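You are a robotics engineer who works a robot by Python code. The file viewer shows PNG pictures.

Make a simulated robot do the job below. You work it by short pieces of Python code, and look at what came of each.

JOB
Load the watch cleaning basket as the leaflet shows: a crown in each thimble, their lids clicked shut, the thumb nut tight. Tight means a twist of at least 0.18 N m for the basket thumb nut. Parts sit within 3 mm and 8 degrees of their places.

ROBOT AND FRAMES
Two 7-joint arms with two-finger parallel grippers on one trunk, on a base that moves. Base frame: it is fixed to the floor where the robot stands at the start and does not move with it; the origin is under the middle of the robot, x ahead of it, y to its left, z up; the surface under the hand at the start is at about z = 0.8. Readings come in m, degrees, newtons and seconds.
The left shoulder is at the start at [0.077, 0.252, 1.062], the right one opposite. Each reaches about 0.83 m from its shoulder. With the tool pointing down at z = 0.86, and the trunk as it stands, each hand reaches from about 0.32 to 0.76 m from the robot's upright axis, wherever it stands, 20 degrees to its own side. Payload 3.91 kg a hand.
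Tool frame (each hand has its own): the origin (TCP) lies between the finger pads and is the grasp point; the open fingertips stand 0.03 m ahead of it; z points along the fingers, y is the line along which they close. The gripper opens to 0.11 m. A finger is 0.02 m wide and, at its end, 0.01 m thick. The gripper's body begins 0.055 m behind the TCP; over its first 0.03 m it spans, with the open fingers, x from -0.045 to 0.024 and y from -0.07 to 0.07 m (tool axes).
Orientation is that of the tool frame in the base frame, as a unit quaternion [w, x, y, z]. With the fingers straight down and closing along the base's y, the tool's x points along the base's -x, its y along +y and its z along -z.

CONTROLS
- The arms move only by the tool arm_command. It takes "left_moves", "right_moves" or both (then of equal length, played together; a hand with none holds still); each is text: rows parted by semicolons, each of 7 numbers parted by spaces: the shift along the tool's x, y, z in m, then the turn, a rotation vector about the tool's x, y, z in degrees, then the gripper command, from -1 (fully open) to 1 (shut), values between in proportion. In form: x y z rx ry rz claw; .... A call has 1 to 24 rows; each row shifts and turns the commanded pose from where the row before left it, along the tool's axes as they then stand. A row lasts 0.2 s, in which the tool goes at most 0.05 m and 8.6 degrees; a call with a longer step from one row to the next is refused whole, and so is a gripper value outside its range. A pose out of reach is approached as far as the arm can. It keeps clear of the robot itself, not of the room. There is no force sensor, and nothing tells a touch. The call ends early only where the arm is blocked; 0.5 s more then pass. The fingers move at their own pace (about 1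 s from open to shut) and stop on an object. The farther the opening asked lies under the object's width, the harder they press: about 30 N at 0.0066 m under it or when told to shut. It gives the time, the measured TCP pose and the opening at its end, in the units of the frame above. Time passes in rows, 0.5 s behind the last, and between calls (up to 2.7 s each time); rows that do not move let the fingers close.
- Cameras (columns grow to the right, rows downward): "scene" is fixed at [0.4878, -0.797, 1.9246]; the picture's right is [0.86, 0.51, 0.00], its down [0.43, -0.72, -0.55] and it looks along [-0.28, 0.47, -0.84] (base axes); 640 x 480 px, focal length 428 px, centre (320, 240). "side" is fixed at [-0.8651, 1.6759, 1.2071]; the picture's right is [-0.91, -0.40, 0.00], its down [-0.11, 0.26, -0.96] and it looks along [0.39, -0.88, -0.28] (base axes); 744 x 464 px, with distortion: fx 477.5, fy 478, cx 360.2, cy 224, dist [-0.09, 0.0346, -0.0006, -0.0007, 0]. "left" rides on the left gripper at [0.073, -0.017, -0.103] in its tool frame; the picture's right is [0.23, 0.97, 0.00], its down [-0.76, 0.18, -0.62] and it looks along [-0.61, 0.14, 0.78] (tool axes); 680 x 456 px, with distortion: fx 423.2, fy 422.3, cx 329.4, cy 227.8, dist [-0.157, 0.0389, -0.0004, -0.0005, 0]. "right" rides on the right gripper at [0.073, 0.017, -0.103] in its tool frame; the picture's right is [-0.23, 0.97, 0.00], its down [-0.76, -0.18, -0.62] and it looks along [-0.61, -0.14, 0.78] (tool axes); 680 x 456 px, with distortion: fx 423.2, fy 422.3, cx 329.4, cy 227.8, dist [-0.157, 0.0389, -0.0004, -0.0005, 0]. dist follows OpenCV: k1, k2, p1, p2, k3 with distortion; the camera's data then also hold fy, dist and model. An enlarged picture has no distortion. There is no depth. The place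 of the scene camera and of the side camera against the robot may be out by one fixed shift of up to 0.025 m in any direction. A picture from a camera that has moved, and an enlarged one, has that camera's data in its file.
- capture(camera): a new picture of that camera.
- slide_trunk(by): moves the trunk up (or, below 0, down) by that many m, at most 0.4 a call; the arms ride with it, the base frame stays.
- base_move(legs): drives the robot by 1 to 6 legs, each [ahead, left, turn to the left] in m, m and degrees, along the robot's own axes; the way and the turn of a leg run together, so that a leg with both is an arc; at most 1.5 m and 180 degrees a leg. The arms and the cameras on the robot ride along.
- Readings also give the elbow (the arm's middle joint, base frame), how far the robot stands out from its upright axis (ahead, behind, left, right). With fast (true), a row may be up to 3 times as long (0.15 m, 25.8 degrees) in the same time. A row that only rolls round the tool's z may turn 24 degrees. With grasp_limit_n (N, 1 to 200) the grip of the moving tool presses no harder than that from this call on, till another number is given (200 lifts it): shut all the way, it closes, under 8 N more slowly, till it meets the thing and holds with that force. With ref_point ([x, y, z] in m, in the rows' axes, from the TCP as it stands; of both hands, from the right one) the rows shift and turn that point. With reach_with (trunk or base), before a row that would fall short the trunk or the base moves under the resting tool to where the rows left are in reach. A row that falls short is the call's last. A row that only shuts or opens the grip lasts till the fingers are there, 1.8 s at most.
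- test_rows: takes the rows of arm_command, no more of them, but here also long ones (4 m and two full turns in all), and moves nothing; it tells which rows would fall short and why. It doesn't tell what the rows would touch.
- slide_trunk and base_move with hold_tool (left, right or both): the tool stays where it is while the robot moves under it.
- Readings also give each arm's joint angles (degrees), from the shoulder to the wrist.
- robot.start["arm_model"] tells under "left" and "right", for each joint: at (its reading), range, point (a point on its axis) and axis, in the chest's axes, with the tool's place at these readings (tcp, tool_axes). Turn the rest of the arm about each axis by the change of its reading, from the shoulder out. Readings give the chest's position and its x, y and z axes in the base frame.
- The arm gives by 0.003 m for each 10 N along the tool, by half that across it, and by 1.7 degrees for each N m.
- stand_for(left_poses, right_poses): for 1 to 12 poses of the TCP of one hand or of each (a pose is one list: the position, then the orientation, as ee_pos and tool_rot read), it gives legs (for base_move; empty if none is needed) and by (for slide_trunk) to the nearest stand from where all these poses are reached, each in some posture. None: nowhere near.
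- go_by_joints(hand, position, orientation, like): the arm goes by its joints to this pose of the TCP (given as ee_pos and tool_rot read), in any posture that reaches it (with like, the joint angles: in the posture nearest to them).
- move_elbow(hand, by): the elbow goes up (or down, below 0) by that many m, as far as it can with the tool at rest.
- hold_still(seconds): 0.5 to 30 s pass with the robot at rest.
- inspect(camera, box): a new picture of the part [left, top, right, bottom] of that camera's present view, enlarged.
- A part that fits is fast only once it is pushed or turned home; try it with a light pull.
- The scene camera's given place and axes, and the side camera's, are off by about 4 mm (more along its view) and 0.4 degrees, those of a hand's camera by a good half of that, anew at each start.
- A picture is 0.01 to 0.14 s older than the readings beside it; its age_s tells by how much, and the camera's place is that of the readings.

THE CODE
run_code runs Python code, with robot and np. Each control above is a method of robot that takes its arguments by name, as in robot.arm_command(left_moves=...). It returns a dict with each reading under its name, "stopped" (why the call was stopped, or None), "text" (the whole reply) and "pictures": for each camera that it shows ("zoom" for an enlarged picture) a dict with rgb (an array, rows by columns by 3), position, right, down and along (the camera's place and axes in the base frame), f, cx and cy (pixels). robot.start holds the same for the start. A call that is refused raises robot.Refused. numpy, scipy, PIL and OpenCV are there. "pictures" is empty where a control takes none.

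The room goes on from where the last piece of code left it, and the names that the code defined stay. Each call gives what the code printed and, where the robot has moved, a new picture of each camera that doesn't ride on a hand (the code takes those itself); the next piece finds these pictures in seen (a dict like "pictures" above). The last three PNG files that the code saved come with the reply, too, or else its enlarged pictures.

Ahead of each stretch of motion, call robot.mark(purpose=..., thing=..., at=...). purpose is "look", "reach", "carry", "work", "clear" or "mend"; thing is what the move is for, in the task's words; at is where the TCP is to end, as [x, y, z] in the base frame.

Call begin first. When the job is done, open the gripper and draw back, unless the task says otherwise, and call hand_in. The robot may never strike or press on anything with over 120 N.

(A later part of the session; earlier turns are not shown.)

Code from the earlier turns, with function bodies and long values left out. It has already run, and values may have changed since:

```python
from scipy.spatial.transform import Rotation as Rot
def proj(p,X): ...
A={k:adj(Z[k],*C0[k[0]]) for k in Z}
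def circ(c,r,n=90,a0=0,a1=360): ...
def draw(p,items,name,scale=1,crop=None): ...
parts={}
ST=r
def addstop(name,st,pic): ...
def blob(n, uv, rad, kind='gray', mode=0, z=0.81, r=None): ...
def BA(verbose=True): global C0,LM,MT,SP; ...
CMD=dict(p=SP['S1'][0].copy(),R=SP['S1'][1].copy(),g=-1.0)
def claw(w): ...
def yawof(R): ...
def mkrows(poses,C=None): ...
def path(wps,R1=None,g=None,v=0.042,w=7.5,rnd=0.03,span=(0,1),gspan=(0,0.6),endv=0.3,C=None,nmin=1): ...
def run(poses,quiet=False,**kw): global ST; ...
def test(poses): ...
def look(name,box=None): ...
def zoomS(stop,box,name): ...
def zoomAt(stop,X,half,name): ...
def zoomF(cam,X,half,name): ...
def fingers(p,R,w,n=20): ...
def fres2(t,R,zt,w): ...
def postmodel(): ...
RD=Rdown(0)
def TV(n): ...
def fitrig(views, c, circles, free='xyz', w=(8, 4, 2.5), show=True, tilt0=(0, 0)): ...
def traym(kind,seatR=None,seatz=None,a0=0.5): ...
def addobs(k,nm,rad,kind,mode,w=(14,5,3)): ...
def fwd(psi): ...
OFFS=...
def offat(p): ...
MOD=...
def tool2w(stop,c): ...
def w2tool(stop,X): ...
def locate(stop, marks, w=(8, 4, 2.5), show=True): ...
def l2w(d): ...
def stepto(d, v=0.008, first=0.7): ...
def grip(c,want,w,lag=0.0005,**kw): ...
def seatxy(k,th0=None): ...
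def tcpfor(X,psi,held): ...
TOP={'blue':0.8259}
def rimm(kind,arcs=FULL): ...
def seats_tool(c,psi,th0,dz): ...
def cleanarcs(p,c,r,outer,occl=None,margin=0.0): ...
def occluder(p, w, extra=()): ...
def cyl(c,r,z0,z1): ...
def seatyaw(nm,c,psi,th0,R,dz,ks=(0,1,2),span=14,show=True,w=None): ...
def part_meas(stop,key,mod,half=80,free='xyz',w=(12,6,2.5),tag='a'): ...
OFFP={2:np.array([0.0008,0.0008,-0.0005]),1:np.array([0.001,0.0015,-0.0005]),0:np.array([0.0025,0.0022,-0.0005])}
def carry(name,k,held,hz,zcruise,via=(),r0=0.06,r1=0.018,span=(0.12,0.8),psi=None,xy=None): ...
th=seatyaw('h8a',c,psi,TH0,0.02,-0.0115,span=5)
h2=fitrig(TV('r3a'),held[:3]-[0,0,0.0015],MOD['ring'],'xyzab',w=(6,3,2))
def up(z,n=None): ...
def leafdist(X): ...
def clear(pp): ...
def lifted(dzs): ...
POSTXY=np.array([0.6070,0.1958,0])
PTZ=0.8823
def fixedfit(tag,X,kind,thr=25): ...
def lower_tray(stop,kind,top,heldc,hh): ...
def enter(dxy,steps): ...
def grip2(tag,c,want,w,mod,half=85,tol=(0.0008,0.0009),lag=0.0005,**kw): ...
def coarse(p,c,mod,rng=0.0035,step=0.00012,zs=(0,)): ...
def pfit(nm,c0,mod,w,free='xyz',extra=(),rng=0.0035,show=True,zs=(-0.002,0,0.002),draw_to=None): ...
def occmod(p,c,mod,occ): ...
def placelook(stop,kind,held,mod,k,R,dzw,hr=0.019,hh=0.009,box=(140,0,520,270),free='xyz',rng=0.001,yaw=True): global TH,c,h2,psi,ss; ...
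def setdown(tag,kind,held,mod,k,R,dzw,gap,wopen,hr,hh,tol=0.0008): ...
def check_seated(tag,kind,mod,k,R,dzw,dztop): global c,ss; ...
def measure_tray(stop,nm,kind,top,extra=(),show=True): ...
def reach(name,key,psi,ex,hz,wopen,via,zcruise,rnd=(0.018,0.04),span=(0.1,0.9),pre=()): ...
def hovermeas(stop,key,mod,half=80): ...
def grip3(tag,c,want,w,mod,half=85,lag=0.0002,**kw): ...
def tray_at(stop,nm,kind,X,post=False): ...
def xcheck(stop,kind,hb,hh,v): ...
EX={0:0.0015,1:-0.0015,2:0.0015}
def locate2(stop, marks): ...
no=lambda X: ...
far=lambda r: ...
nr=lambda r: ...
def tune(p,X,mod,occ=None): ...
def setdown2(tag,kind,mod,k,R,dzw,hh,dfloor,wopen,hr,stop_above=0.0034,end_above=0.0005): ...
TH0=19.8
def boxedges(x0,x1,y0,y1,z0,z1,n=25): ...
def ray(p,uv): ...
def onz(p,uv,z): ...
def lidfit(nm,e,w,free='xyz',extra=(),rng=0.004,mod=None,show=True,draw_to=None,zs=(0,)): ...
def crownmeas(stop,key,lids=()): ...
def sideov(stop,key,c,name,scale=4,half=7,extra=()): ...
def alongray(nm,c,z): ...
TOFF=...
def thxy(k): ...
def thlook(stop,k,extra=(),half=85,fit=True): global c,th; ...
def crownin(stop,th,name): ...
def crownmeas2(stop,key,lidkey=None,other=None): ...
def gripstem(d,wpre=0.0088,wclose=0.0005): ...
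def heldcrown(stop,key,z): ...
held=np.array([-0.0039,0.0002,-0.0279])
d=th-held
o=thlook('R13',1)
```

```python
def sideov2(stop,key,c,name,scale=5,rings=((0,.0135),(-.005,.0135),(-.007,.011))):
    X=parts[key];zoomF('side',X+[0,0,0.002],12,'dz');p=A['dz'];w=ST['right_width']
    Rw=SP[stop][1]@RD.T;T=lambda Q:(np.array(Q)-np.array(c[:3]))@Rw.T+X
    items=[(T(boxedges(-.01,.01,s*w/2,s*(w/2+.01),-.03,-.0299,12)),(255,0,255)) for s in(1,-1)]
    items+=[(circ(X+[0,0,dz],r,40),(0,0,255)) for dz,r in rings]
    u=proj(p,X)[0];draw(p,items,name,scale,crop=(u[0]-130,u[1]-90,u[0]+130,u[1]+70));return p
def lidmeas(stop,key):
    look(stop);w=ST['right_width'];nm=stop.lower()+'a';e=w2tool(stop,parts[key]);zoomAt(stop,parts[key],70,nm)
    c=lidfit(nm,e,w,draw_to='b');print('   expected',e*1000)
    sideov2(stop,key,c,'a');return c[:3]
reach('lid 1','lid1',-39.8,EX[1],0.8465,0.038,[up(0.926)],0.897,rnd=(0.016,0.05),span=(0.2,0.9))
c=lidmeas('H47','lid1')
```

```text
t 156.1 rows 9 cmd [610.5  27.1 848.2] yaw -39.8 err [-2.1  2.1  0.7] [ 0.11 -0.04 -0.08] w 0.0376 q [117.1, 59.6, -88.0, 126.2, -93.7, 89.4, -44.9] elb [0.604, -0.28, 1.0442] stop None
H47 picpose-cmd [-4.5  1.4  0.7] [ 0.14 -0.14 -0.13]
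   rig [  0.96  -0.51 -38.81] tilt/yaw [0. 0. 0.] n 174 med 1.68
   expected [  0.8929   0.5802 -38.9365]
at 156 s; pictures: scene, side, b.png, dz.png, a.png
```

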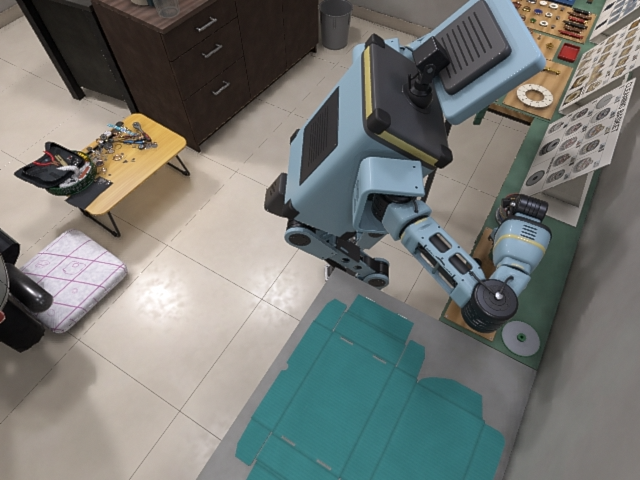

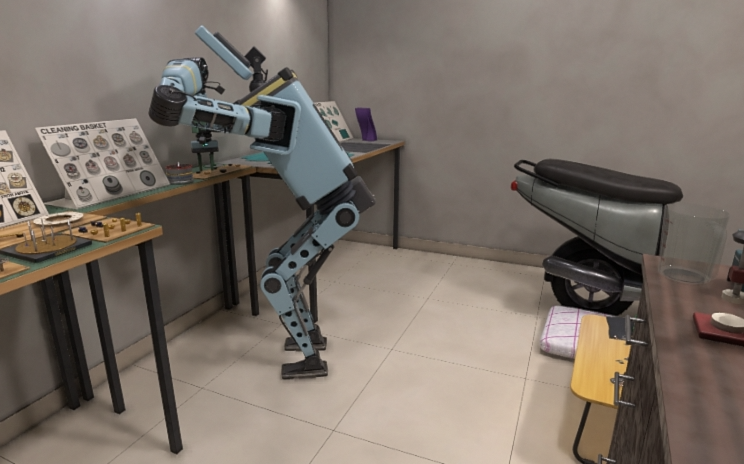

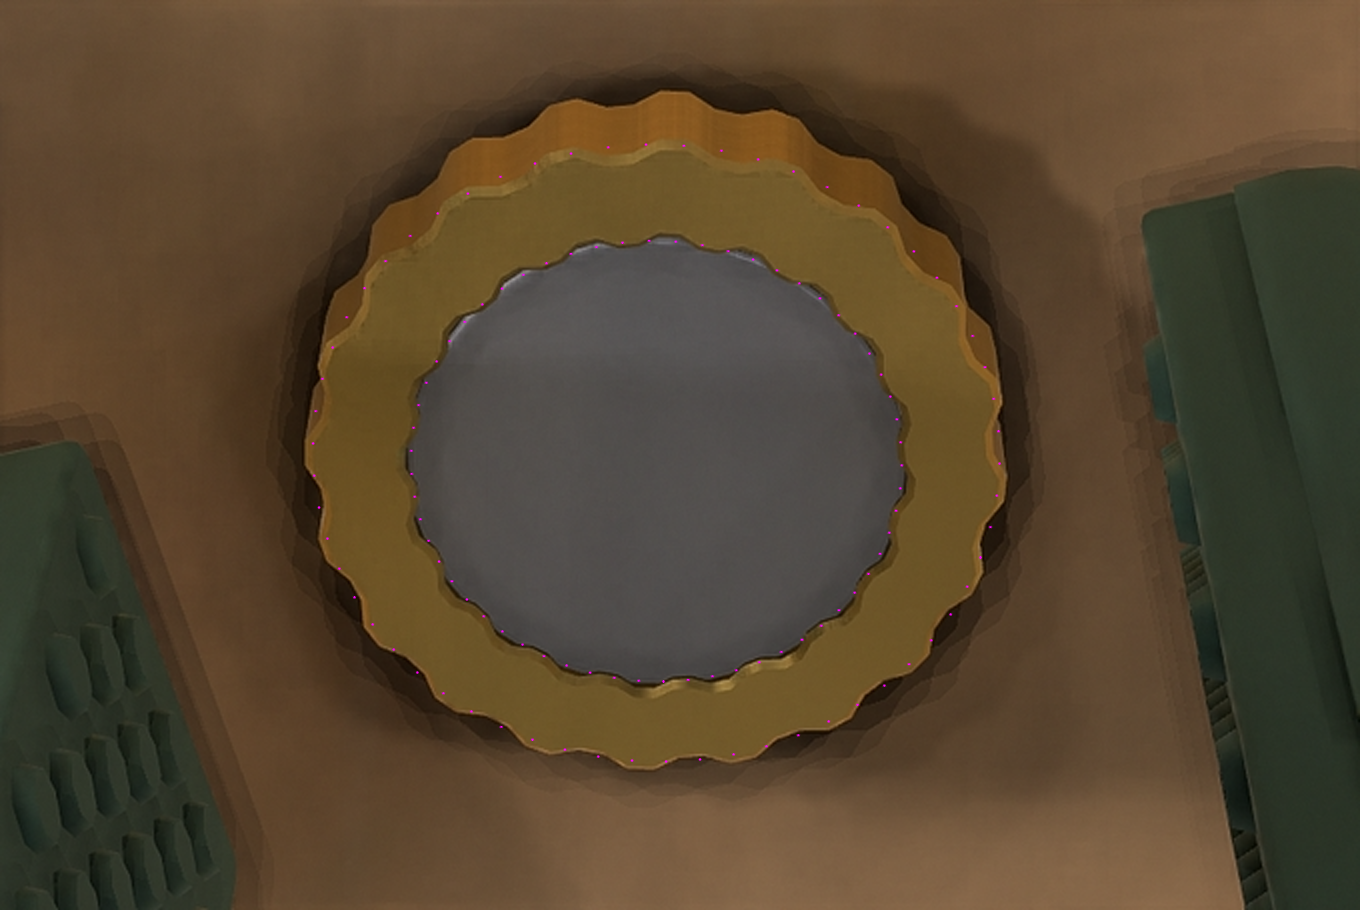

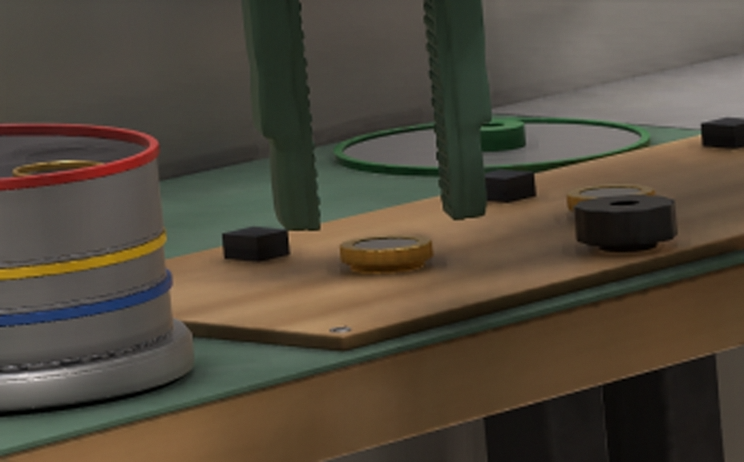

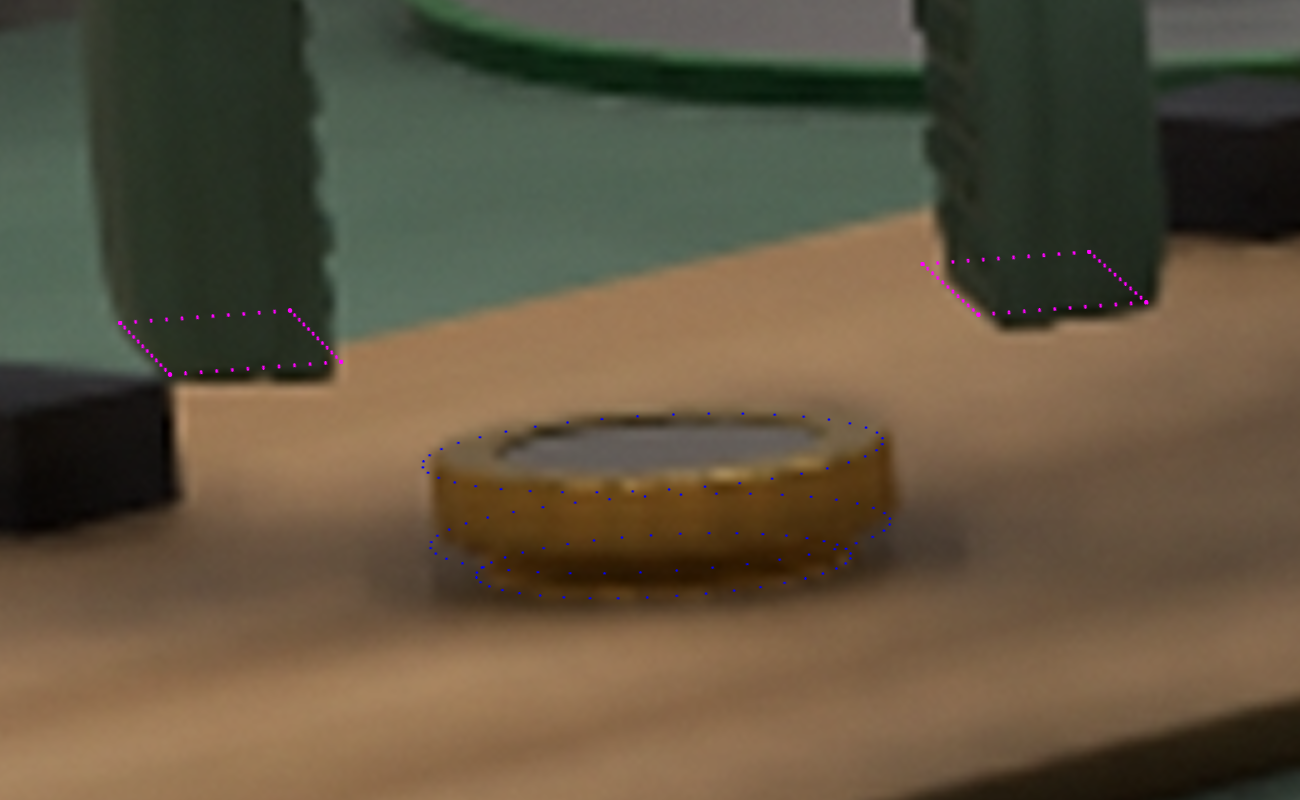

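```python
def griplid(d,wclose=0.020):
    pp=stepto(d);pp=[(p_,R_,claw(w_)) for (p_,R_,g_),w_ in zip(pp,np.linspace(0.037,0.033,len(pp)))];pp+=[(pp[-1][0],CMD['R'],claw(wclose))];run(pp)
def heldlid(stop,key,z=-0.027):
    look(stop);nm=stop.lower()+'a';want=np.array([0,0,z]);zoomAt(stop,tool2w(stop,want),70,nm)
    v=lidfit(nm,want,ST['right_width'],draw_to='b');v5=lidfit(nm,v,ST['right_width'],'xyzab',rng=0)
    sideov2(stop,key,v,'a');return v[:3]
c=alongray('h47a',c,-0.0383)
o=(parts['lid1']-CMD['R']@RD.T@c[:3])-CMD['p'];OFFS.append((parts['lid1'],(o+[-0.0013,0.0007,-0.0015])/2));print(o*1000,c*1000)
griplid(np.array([0.0011,-0.0003,-0.0107]))
held=heldlid('G16','lid1');print(held*1000)
```

```text
[-2.4199  2.4975  0.068 ] [  0.6972  -0.4351 -38.3   ]
t 157.6 rows 4 cmd [611.1  26.2 837.5] yaw -39.8 err [-0.9  2.2 -0.6] [ 0.19  0.18 -0.08] w 0.0252 q [115.7, 59.7, -88.6, 125.7, -95.1, 88.3, -45.5] elb [0.6017, -0.2812, 1.0366] stop None
G16 picpose-cmd [-0.8  1.5 -0.5] [ 0.09  0.05 -0.01]
   rig [ -1.24  -0.06 -26.43] tilt/yaw [0. 0. 0.] n 155 med 1.52
   rig [ -1.25  -0.09 -26.42] tilt/yaw [0.51 0.07 0.  ] n 154 med 1.90
[ -1.2405  -0.0648 -26.4284]
at 158 s; pictures: scene, side, b.png, dz.png, a.png
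```

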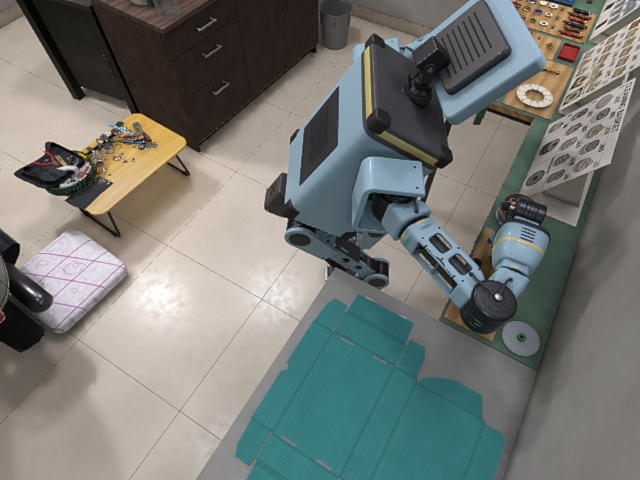

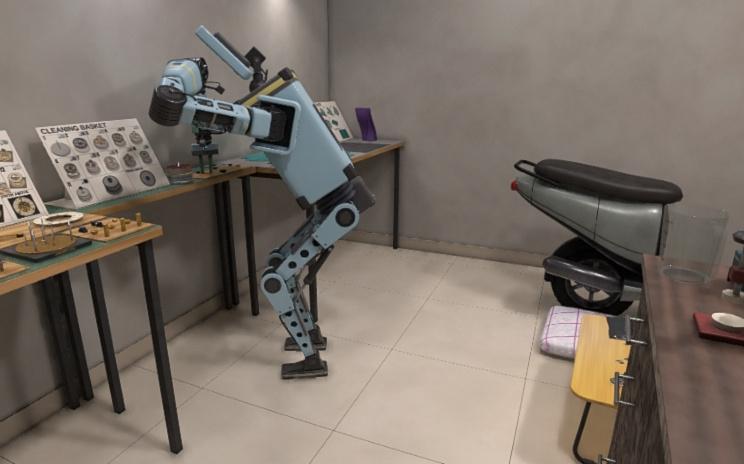

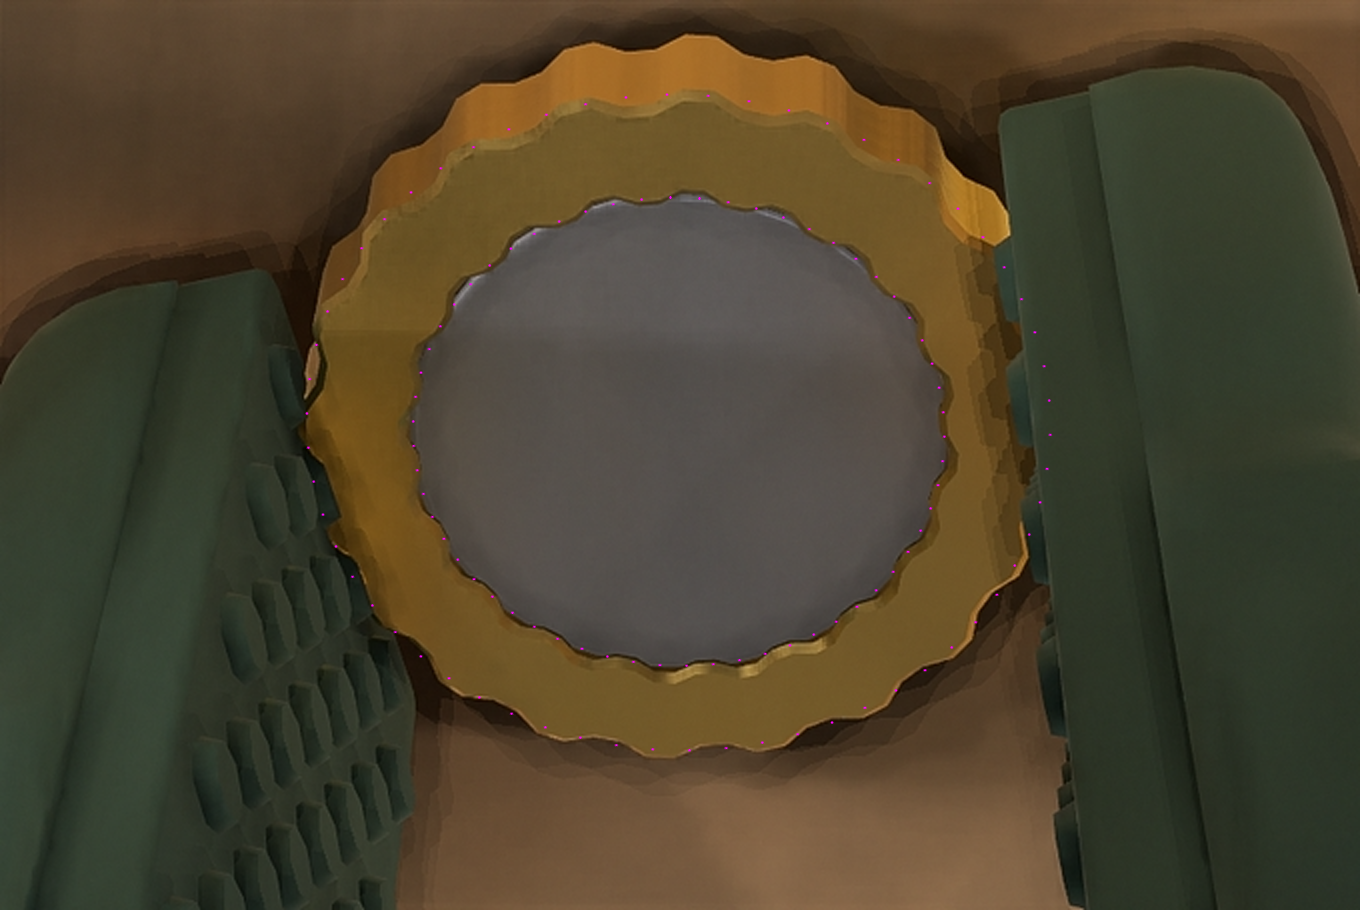

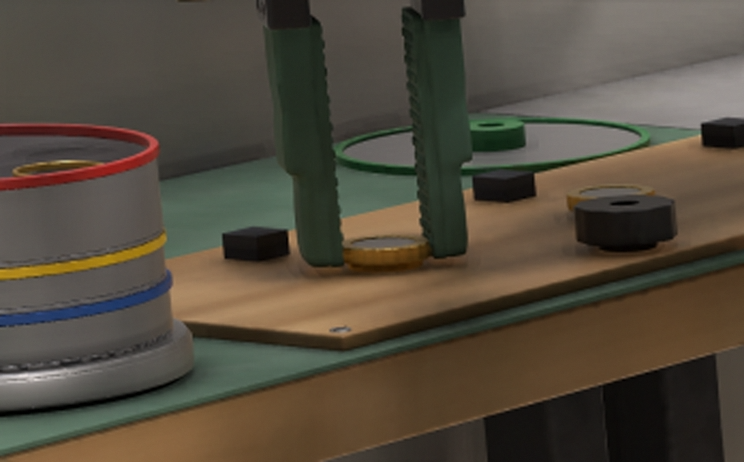

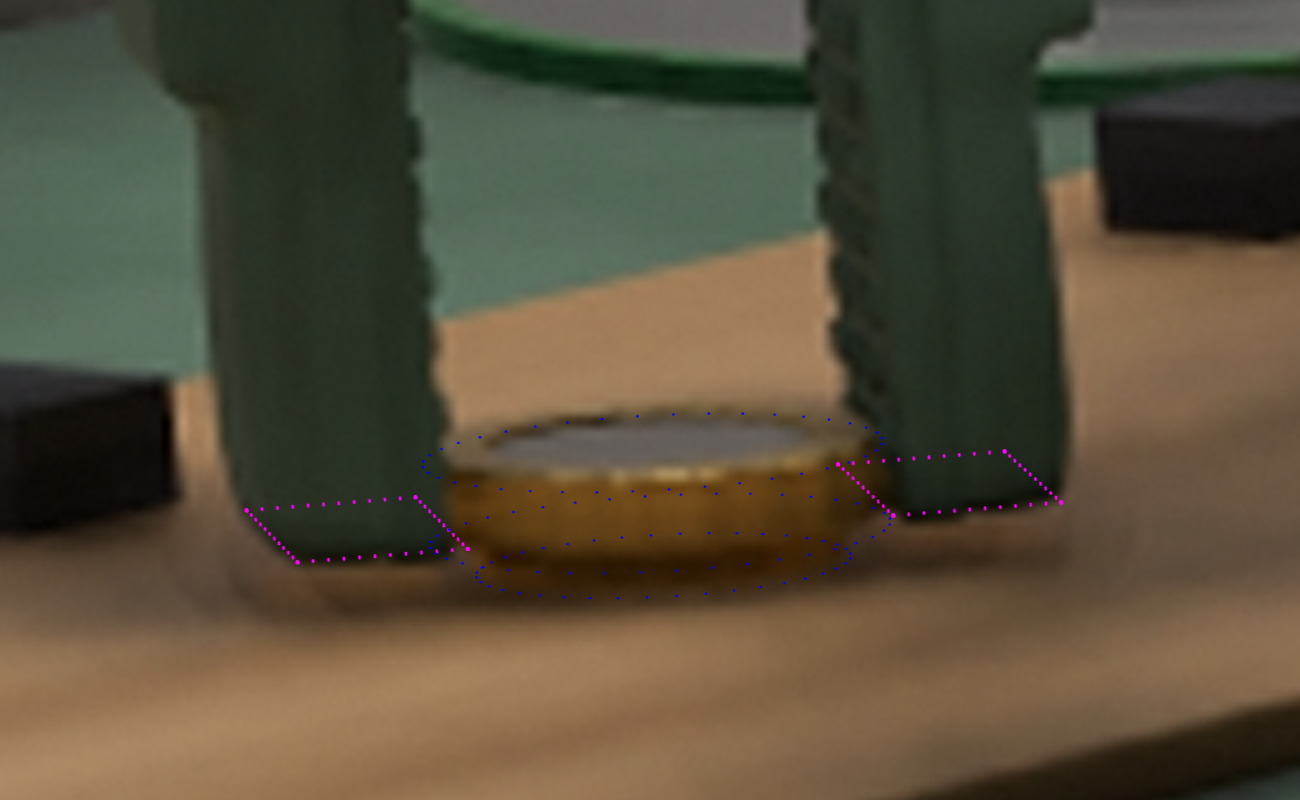

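```python
def lidlook(stop,k,free='xy',mod=None,side=False):
    global c,th,h2
    look(stop);nm=stop.lower()+'a';zoomS(stop,[140,0,520,270],nm);w=ST['right_width'];psi=yawof(CMD['R'])
    n2=stop.lower()+'b';zoomAt(stop,tool2w(stop,held-[0.002,0,0.006]),85,n2)
    c0=w2tool(stop,POSTXY+[0,0,TOP['red']]);post=cyl(c0,.0055,c0[2],c0[2]+PTZ-TOP['red'])
    h2=lidfit(n2,held,w,'xyz',[post],rng=0.001)[:3];h5=lidfit(n2,h2,w,'xyzab',[post],rng=0)
    lid=cyl(h2,.0137,h2[2]-.005,h2[2])
    c,_=measure_tray(stop,nm,'red',TOP['red'],[lid])
    s=seats_tool(c,psi,TH0,-0.008)[k]+Rot.from_euler('z',-psi,degrees=True).apply(TOFF[k]);th=s
    try: th=pfit(n2,s,mod or MOD['th'],w,free,[lid,post],rng=0.0012,zs=(0,))[:3]
    except Exception as ex: print('no thimble fit',ex)
    print('   thimble by tray',s*1000,'fit',th*1000,'  thimble-lid',(th-h2)*1000)
    draw(TV(n2),[circ(h2-[0,0,.0003],.00962,60),circ(h2-[0,0,.0047],.01345,60)]+[(circ(th+[0,0,m[2]],m[3],60),(0,255,255)) for m in MOD['th'][1::2]],'a',2)
    return (POSTXY+[0,0,TOP['red']]-CMD['R']@RD.T@c[:3])-CMD['p']
TOFF[1]=TOFF[1]+Rot.from_euler('z',-39.8,degrees=True).apply([-0.0001,0.0005,0])
OFFP[1]=np.array([-0.0006,0.002,-0.0005])
carry('lid 1',1,held,0.8995,0.925,r0=0.06,r1=0.013,xy=thxy(1))
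OFFP[1]=lidlook('H48',1);print(OFFP[1]*1000)
zoomF('side',tool2w('H48',h2),12,'dz');u=proj(A['dz'],tool2w('H48',h2))[0];draw(A['dz'],[],'b',5,crop=(u[0]-130,u[1]-70,u[0]+130,u[1]+90));
```

```text
t 159.8 rows 9 cmd [587.5 212.3 900. ] yaw -39.8 err [-2.  -0.4 -0.7] [ 0.19  0.18 -0.08] w 0.0252 q [123.3, 26.4, -86.2, 102.7, -88.2, 93.7, -35.1] elb [0.6361, -0.0922, 1.0671] stop None
H48 picpose-cmd [-2.2 -1.5 -1.8] [0.2  0.08 0.  ]
   rig [ -1.47  -0.03 -25.95] tilt/yaw [0. 0. 0.] n 152 med 1.20
   rig [ -1.42  -0.05 -26.03] tilt/yaw [ 0.26 -0.14  0.  ] n 154 med 1.26
   rig [ 26.81  -0.01 -34.08] tilt/yaw [0. 0. 0.] n 92 med 0.25
   tray in world by readings [605.94 194.32 864.58]
   rig [ -1.6    1.35 -42.08] tilt/yaw [0. 0. 0.] n 69 med 0.56
   thimble by tray [ -1.7208   1.3258 -42.0825] fit [ -1.5993   1.351  -42.0825]   thimble-lid [ -0.1282   1.3847 -16.1283]
[-1.1211  0.6242 -1.9175]
at 160 s; pictures: scene, side, a.png, dz.png, b.png
```

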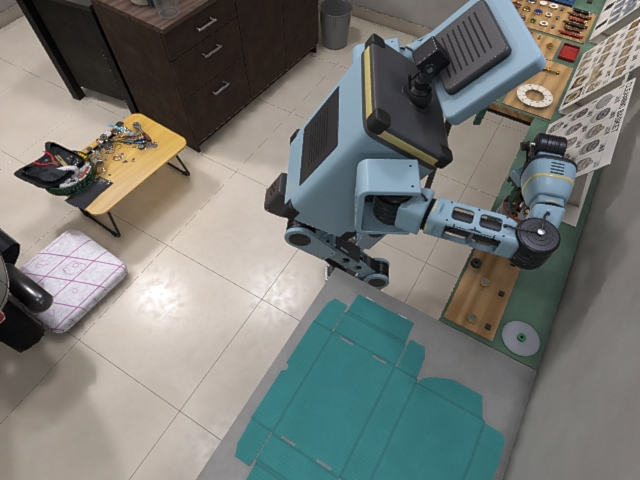

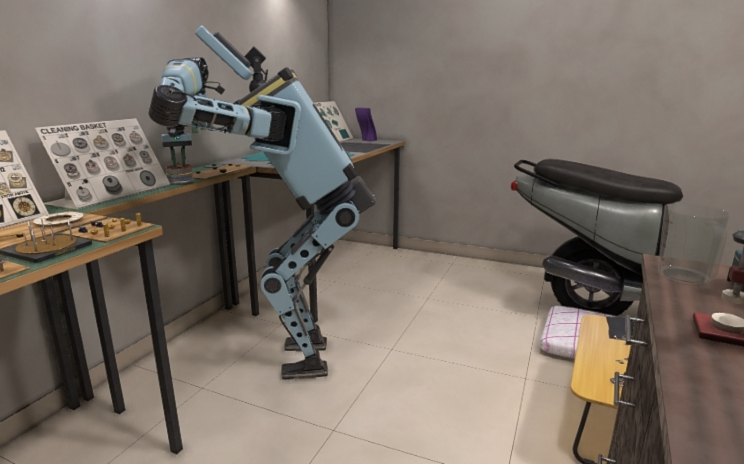

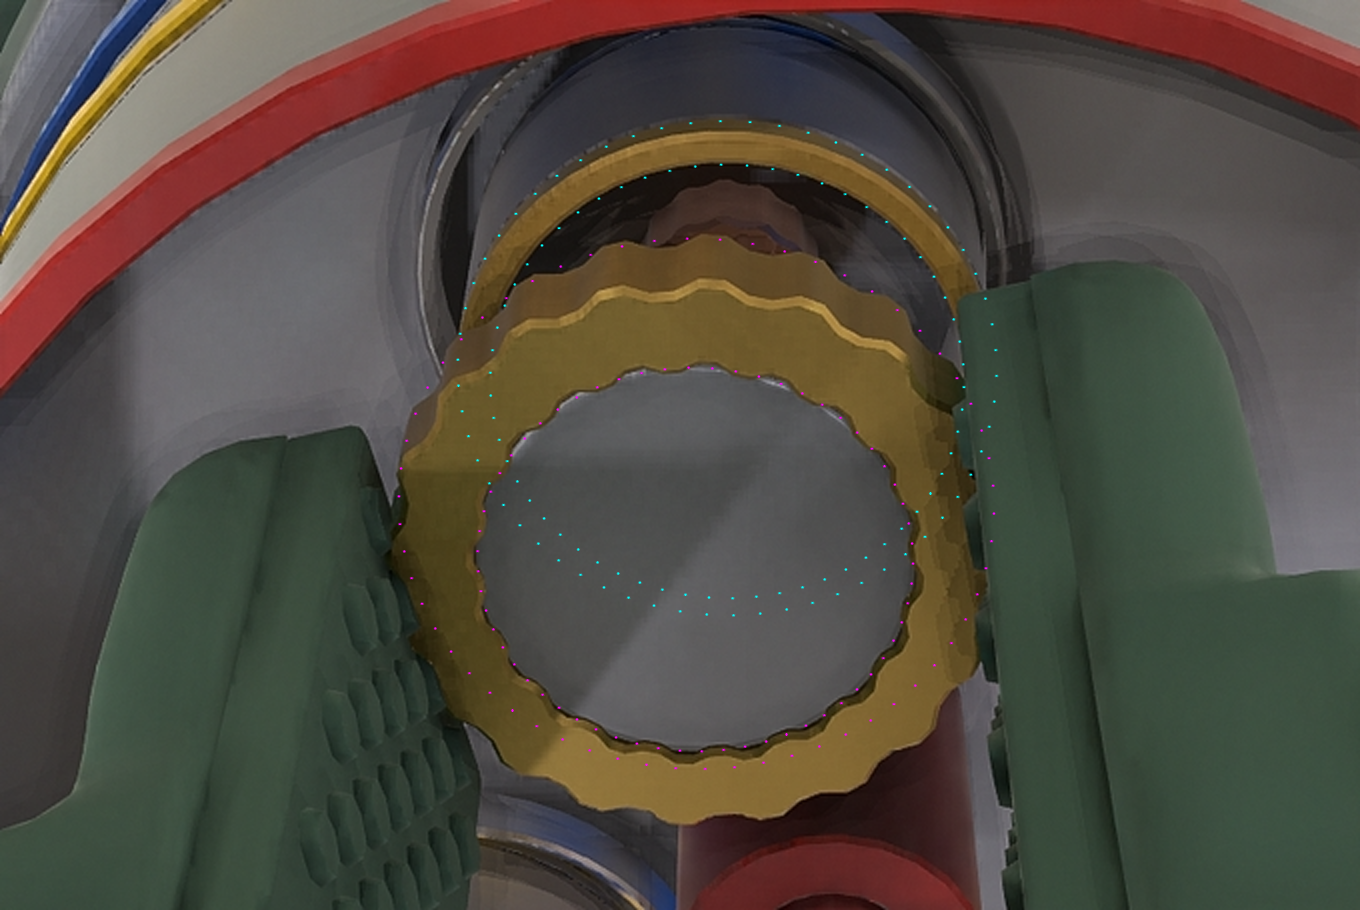

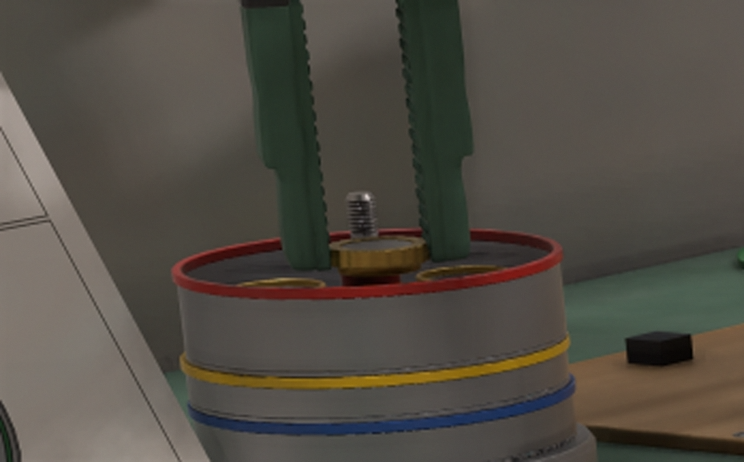

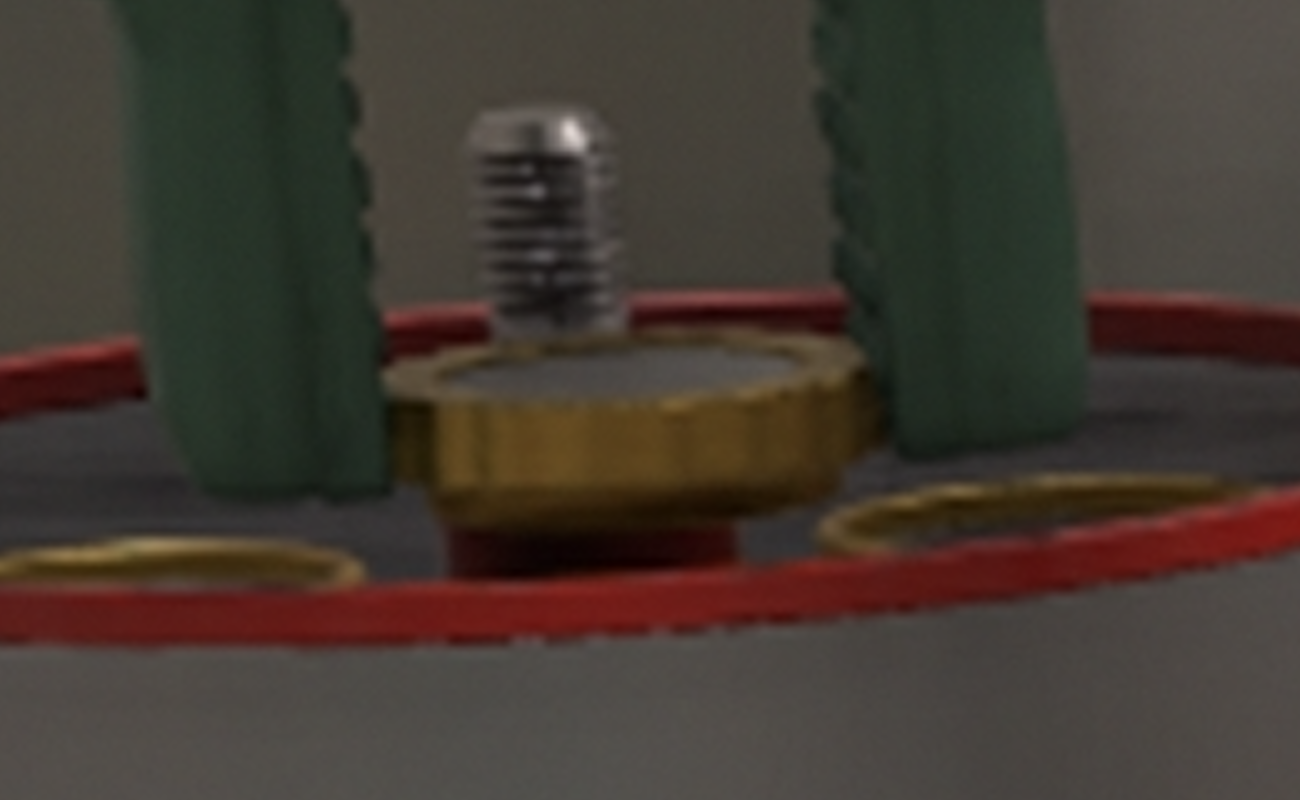

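```python
held=h2.copy()
run(stepto(np.array([0.0,0.0011,-0.0068])))
o=lidlook('H49',1);print(o*1000)
```

```text
t 160.5 rows 2 cmd [588.2 213.2 893.2] yaw -39.8 err [-1.2 -0.8 -0.5] [ 0.19  0.18 -0.08] w 0.0252 q [122.7, 26.3, -86.6, 102.4, -88.8, 93.3, -35.3] elb [0.6368, -0.0903, 1.064] stop None
H49 picpose-cmd [-1.8  0.5 -0.5] [ 0.17  0.11 -0.01]
   rig [ -1.43  -0.03 -26.05] tilt/yaw [0. 0. 0.] n 152 med 1.16
   rig [ -1.61   0.01 -25.72] tilt/yaw [0.39 0.6  0.  ] n 152 med 1.09
   rig [ 26.4   -1.44 -27.9 ] tilt/yaw [0. 0. 0.] n 100 med 0.23
   tray in world by readings [605.97 195.12 864.72]
   rig [ -2.12  -0.11 -35.9 ] tilt/yaw [0. 0. 0.] n 50 med 0.37
   thimble by tray [ -2.1323  -0.1128 -35.8961] fit [ -2.1213  -0.1088 -35.8961]   thimble-lid [-0.6961 -0.0765 -9.8457]
[-0.5882  0.621  -1.3039]
at 161 s; pictures: scene, side, h49a.png, h49b.png, a.png
```

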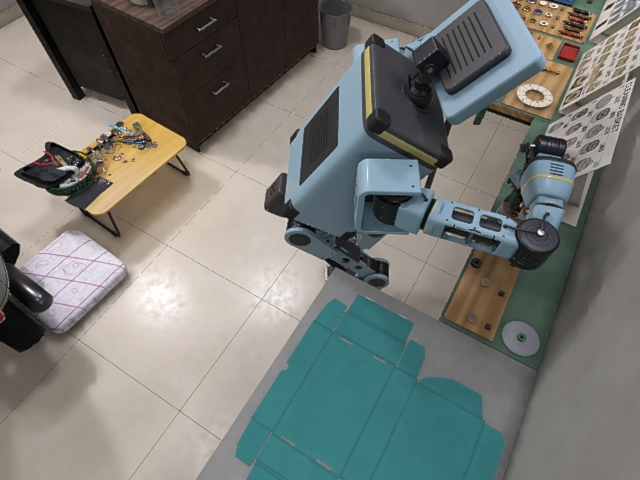

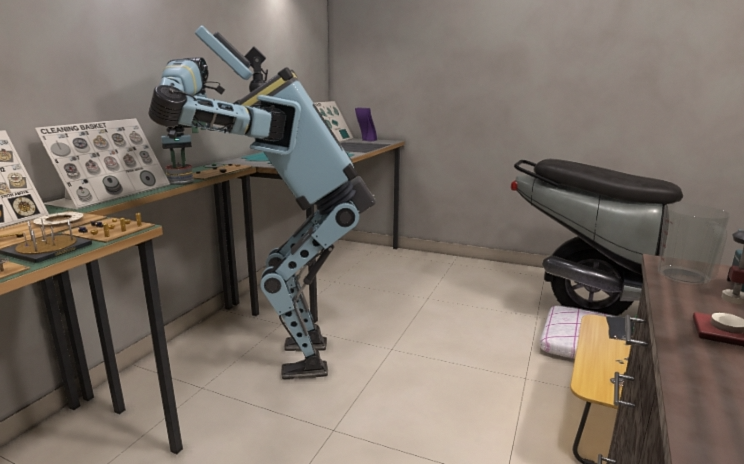

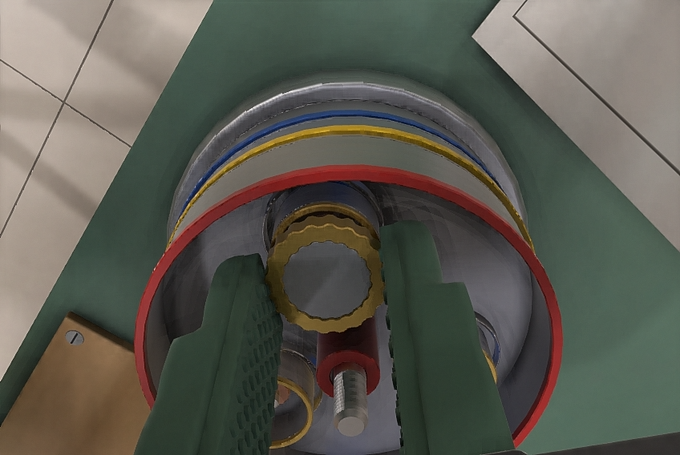

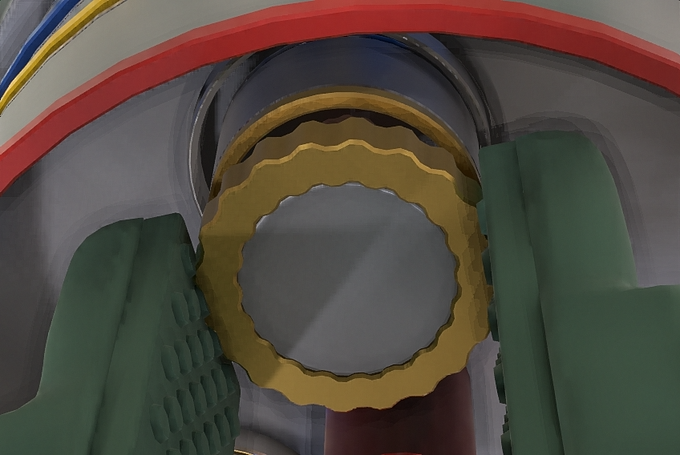

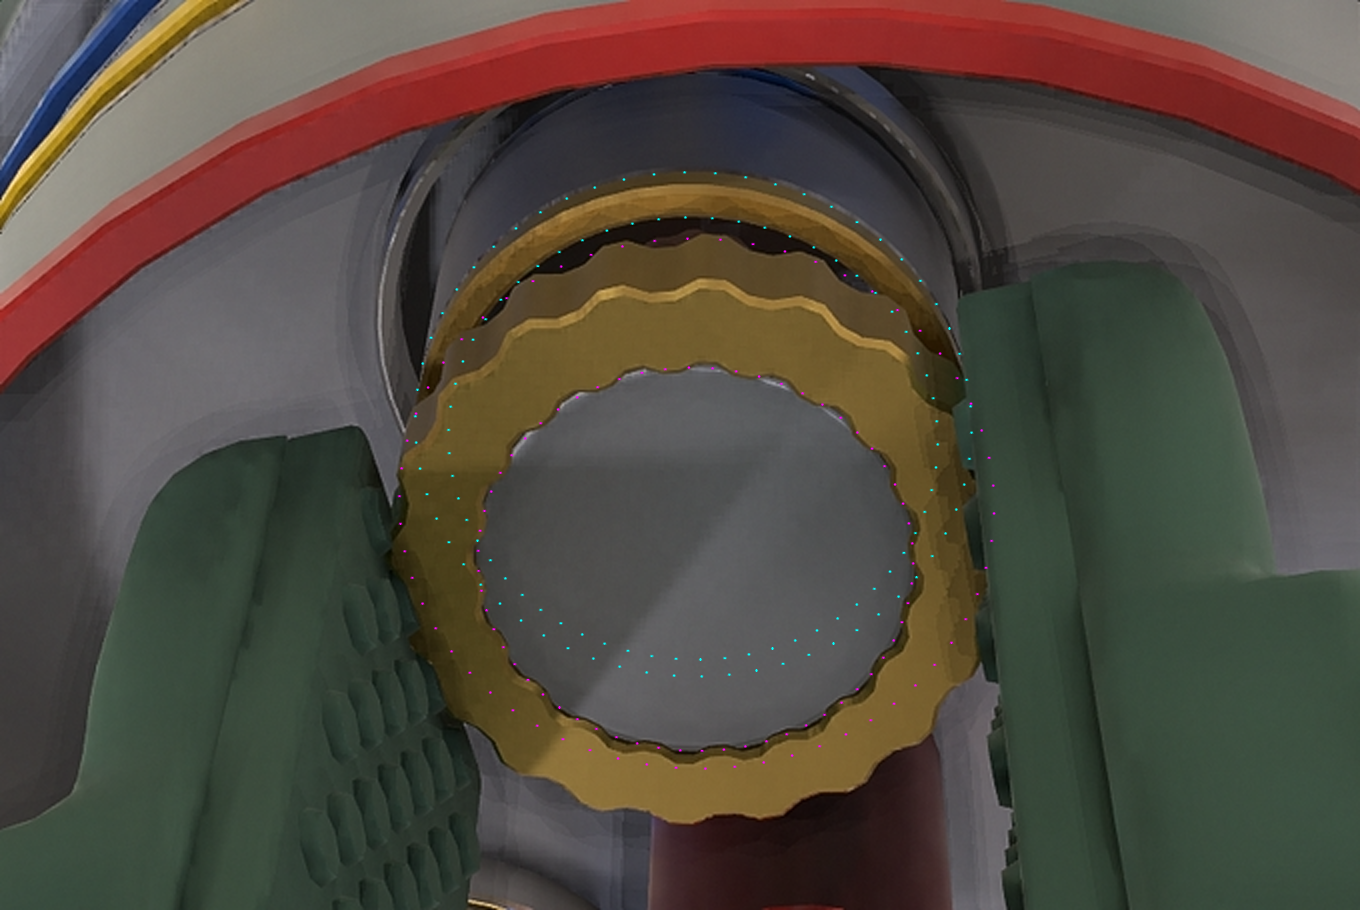

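```python
D=l2w([-0.00055,0,-0.0058]);p0=CMD['p']
run([(p0+D*[1,1,0.2],CMD['R'],CMD['g']),(p0+D*[1,1,0.6],CMD['R'],CMD['g']),(p0+D,CMD['R'],CMD['g'])])
MTH2=[MOD['th'][3]]
o=lidlook('H50',1,mod=MTH2);print(o*1000)
```

```text
t 161.5 rows 3 cmd [587.8 213.5 887.4] yaw -39.8 err [-0.2  0.7  1.2] [ 0.19  0.18 -0.08] w 0.0252 q [122.3, 26.3, -86.8, 102.3, -89.3, 92.9, -35.5] elb [0.6363, -0.0915, 1.0636] stop None
H50 picpose-cmd [-0.1 -0.4  0.2] [0.12 0.04 0.09]
   rig [ -1.44  -0.02 -26.03] tilt/yaw [0. 0. 0.] n 152 med 1.18
   rig [ -1.53  -0.   -25.87] tilt/yaw [0.46 0.37 0.  ] n 152 med 1.10
   rig [ 26.53  -1.93 -23.47] tilt/yaw [0. 0. 0.] n 93 med 0.25
   tray in world by readings [606.77 195.25 864.56]
   rig [ -1.95  -0.11 -31.47] tilt/yaw [0. 0. 0.] n 15 med 0.23
   thimble by tray [ -1.9943  -0.5981 -31.4698] fit [ -1.9539  -0.1126 -31.4698]   thimble-lid [-0.5157 -0.0966 -5.4361]
[0.039  0.73   0.0698]
at 162 s; pictures: scene, side, h50a.png, h50b.png, a.png
```

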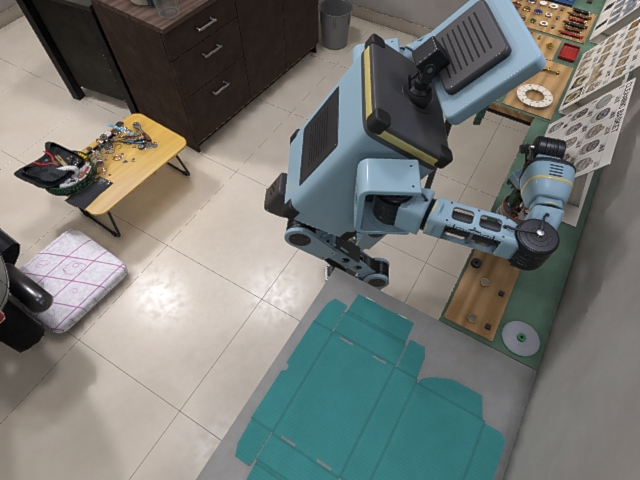

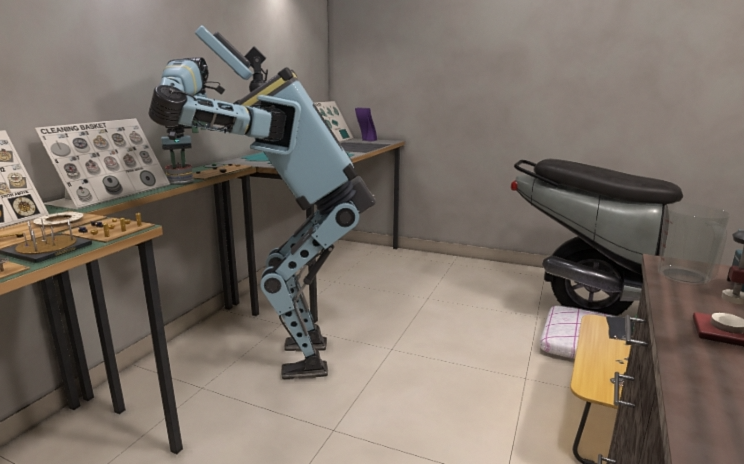

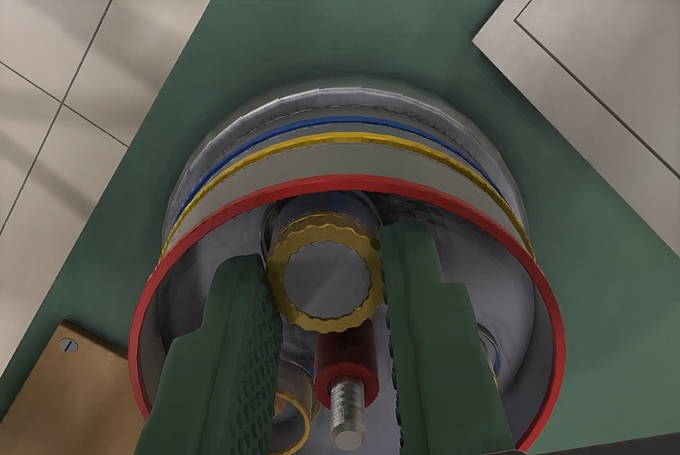

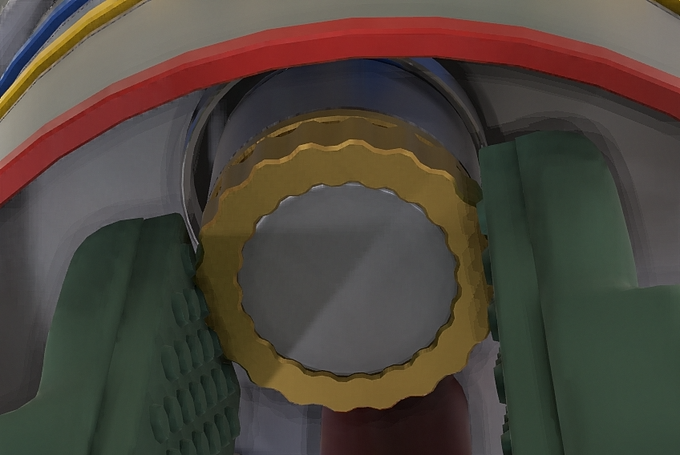

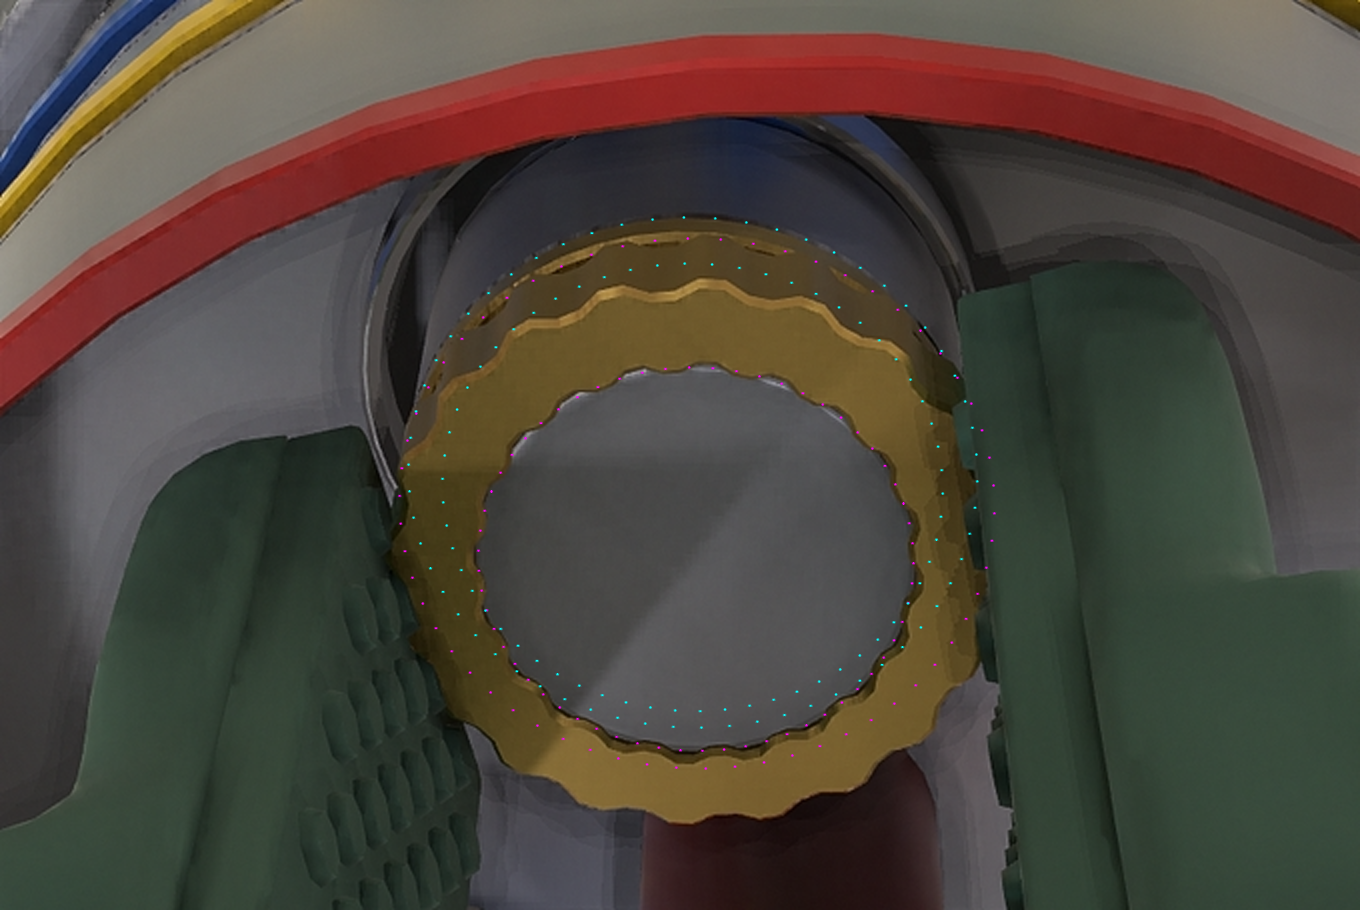

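```python
robot.mark(purpose='work',thing='lid 1',at=[float(x) for x in CMD['p']-[0,0,0.001]])
PZ0=CMD['p'].copy()
run(lifted((-0.002,-0.004,-0.006))[0])
o=lidlook('H51',1,mod=MTH2);print(o*1000)
```

```text
t 162.3 rows 3 cmd [587.8 213.5 881.4] yaw -39.8 err [-1.7  0.1  4.6] [ 0.25  0.03 -0.08] w 0.0252 q [122.1, 26.1, -86.9, 102.2, -89.6, 92.8, -35.4] elb [0.6337, -0.0897, 1.0581] stop None
H51 picpose-cmd [-0.9  1.2  4.4] [ 0.12 -0.15 -0.01]
   rig [ -1.68   0.03 -25.49] tilt/yaw [0. 0. 0.] n 151 med 1.17
   rig [ -1.71   0.05 -25.44] tilt/yaw [-0.22  0.02  0.  ] n 152 med 1.25
   rig [ 27.14  -1.71 -22.12] tilt/yaw [0. 0. 0.] n 92 med 0.24
   tray in world by readings [606.29 195.53 863.73]
no thimble fit need at least one array to concatenate
   thimble by tray [ -1.3907  -0.3772 -30.1243] fit [ -1.3907  -0.3772 -30.1243]   thimble-lid [ 0.2891 -0.4112 -4.6384]
[-0.5662  0.9467  4.7243]
at 162 s; pictures: scene, side, h51a.png, h51b.png, a.png
```

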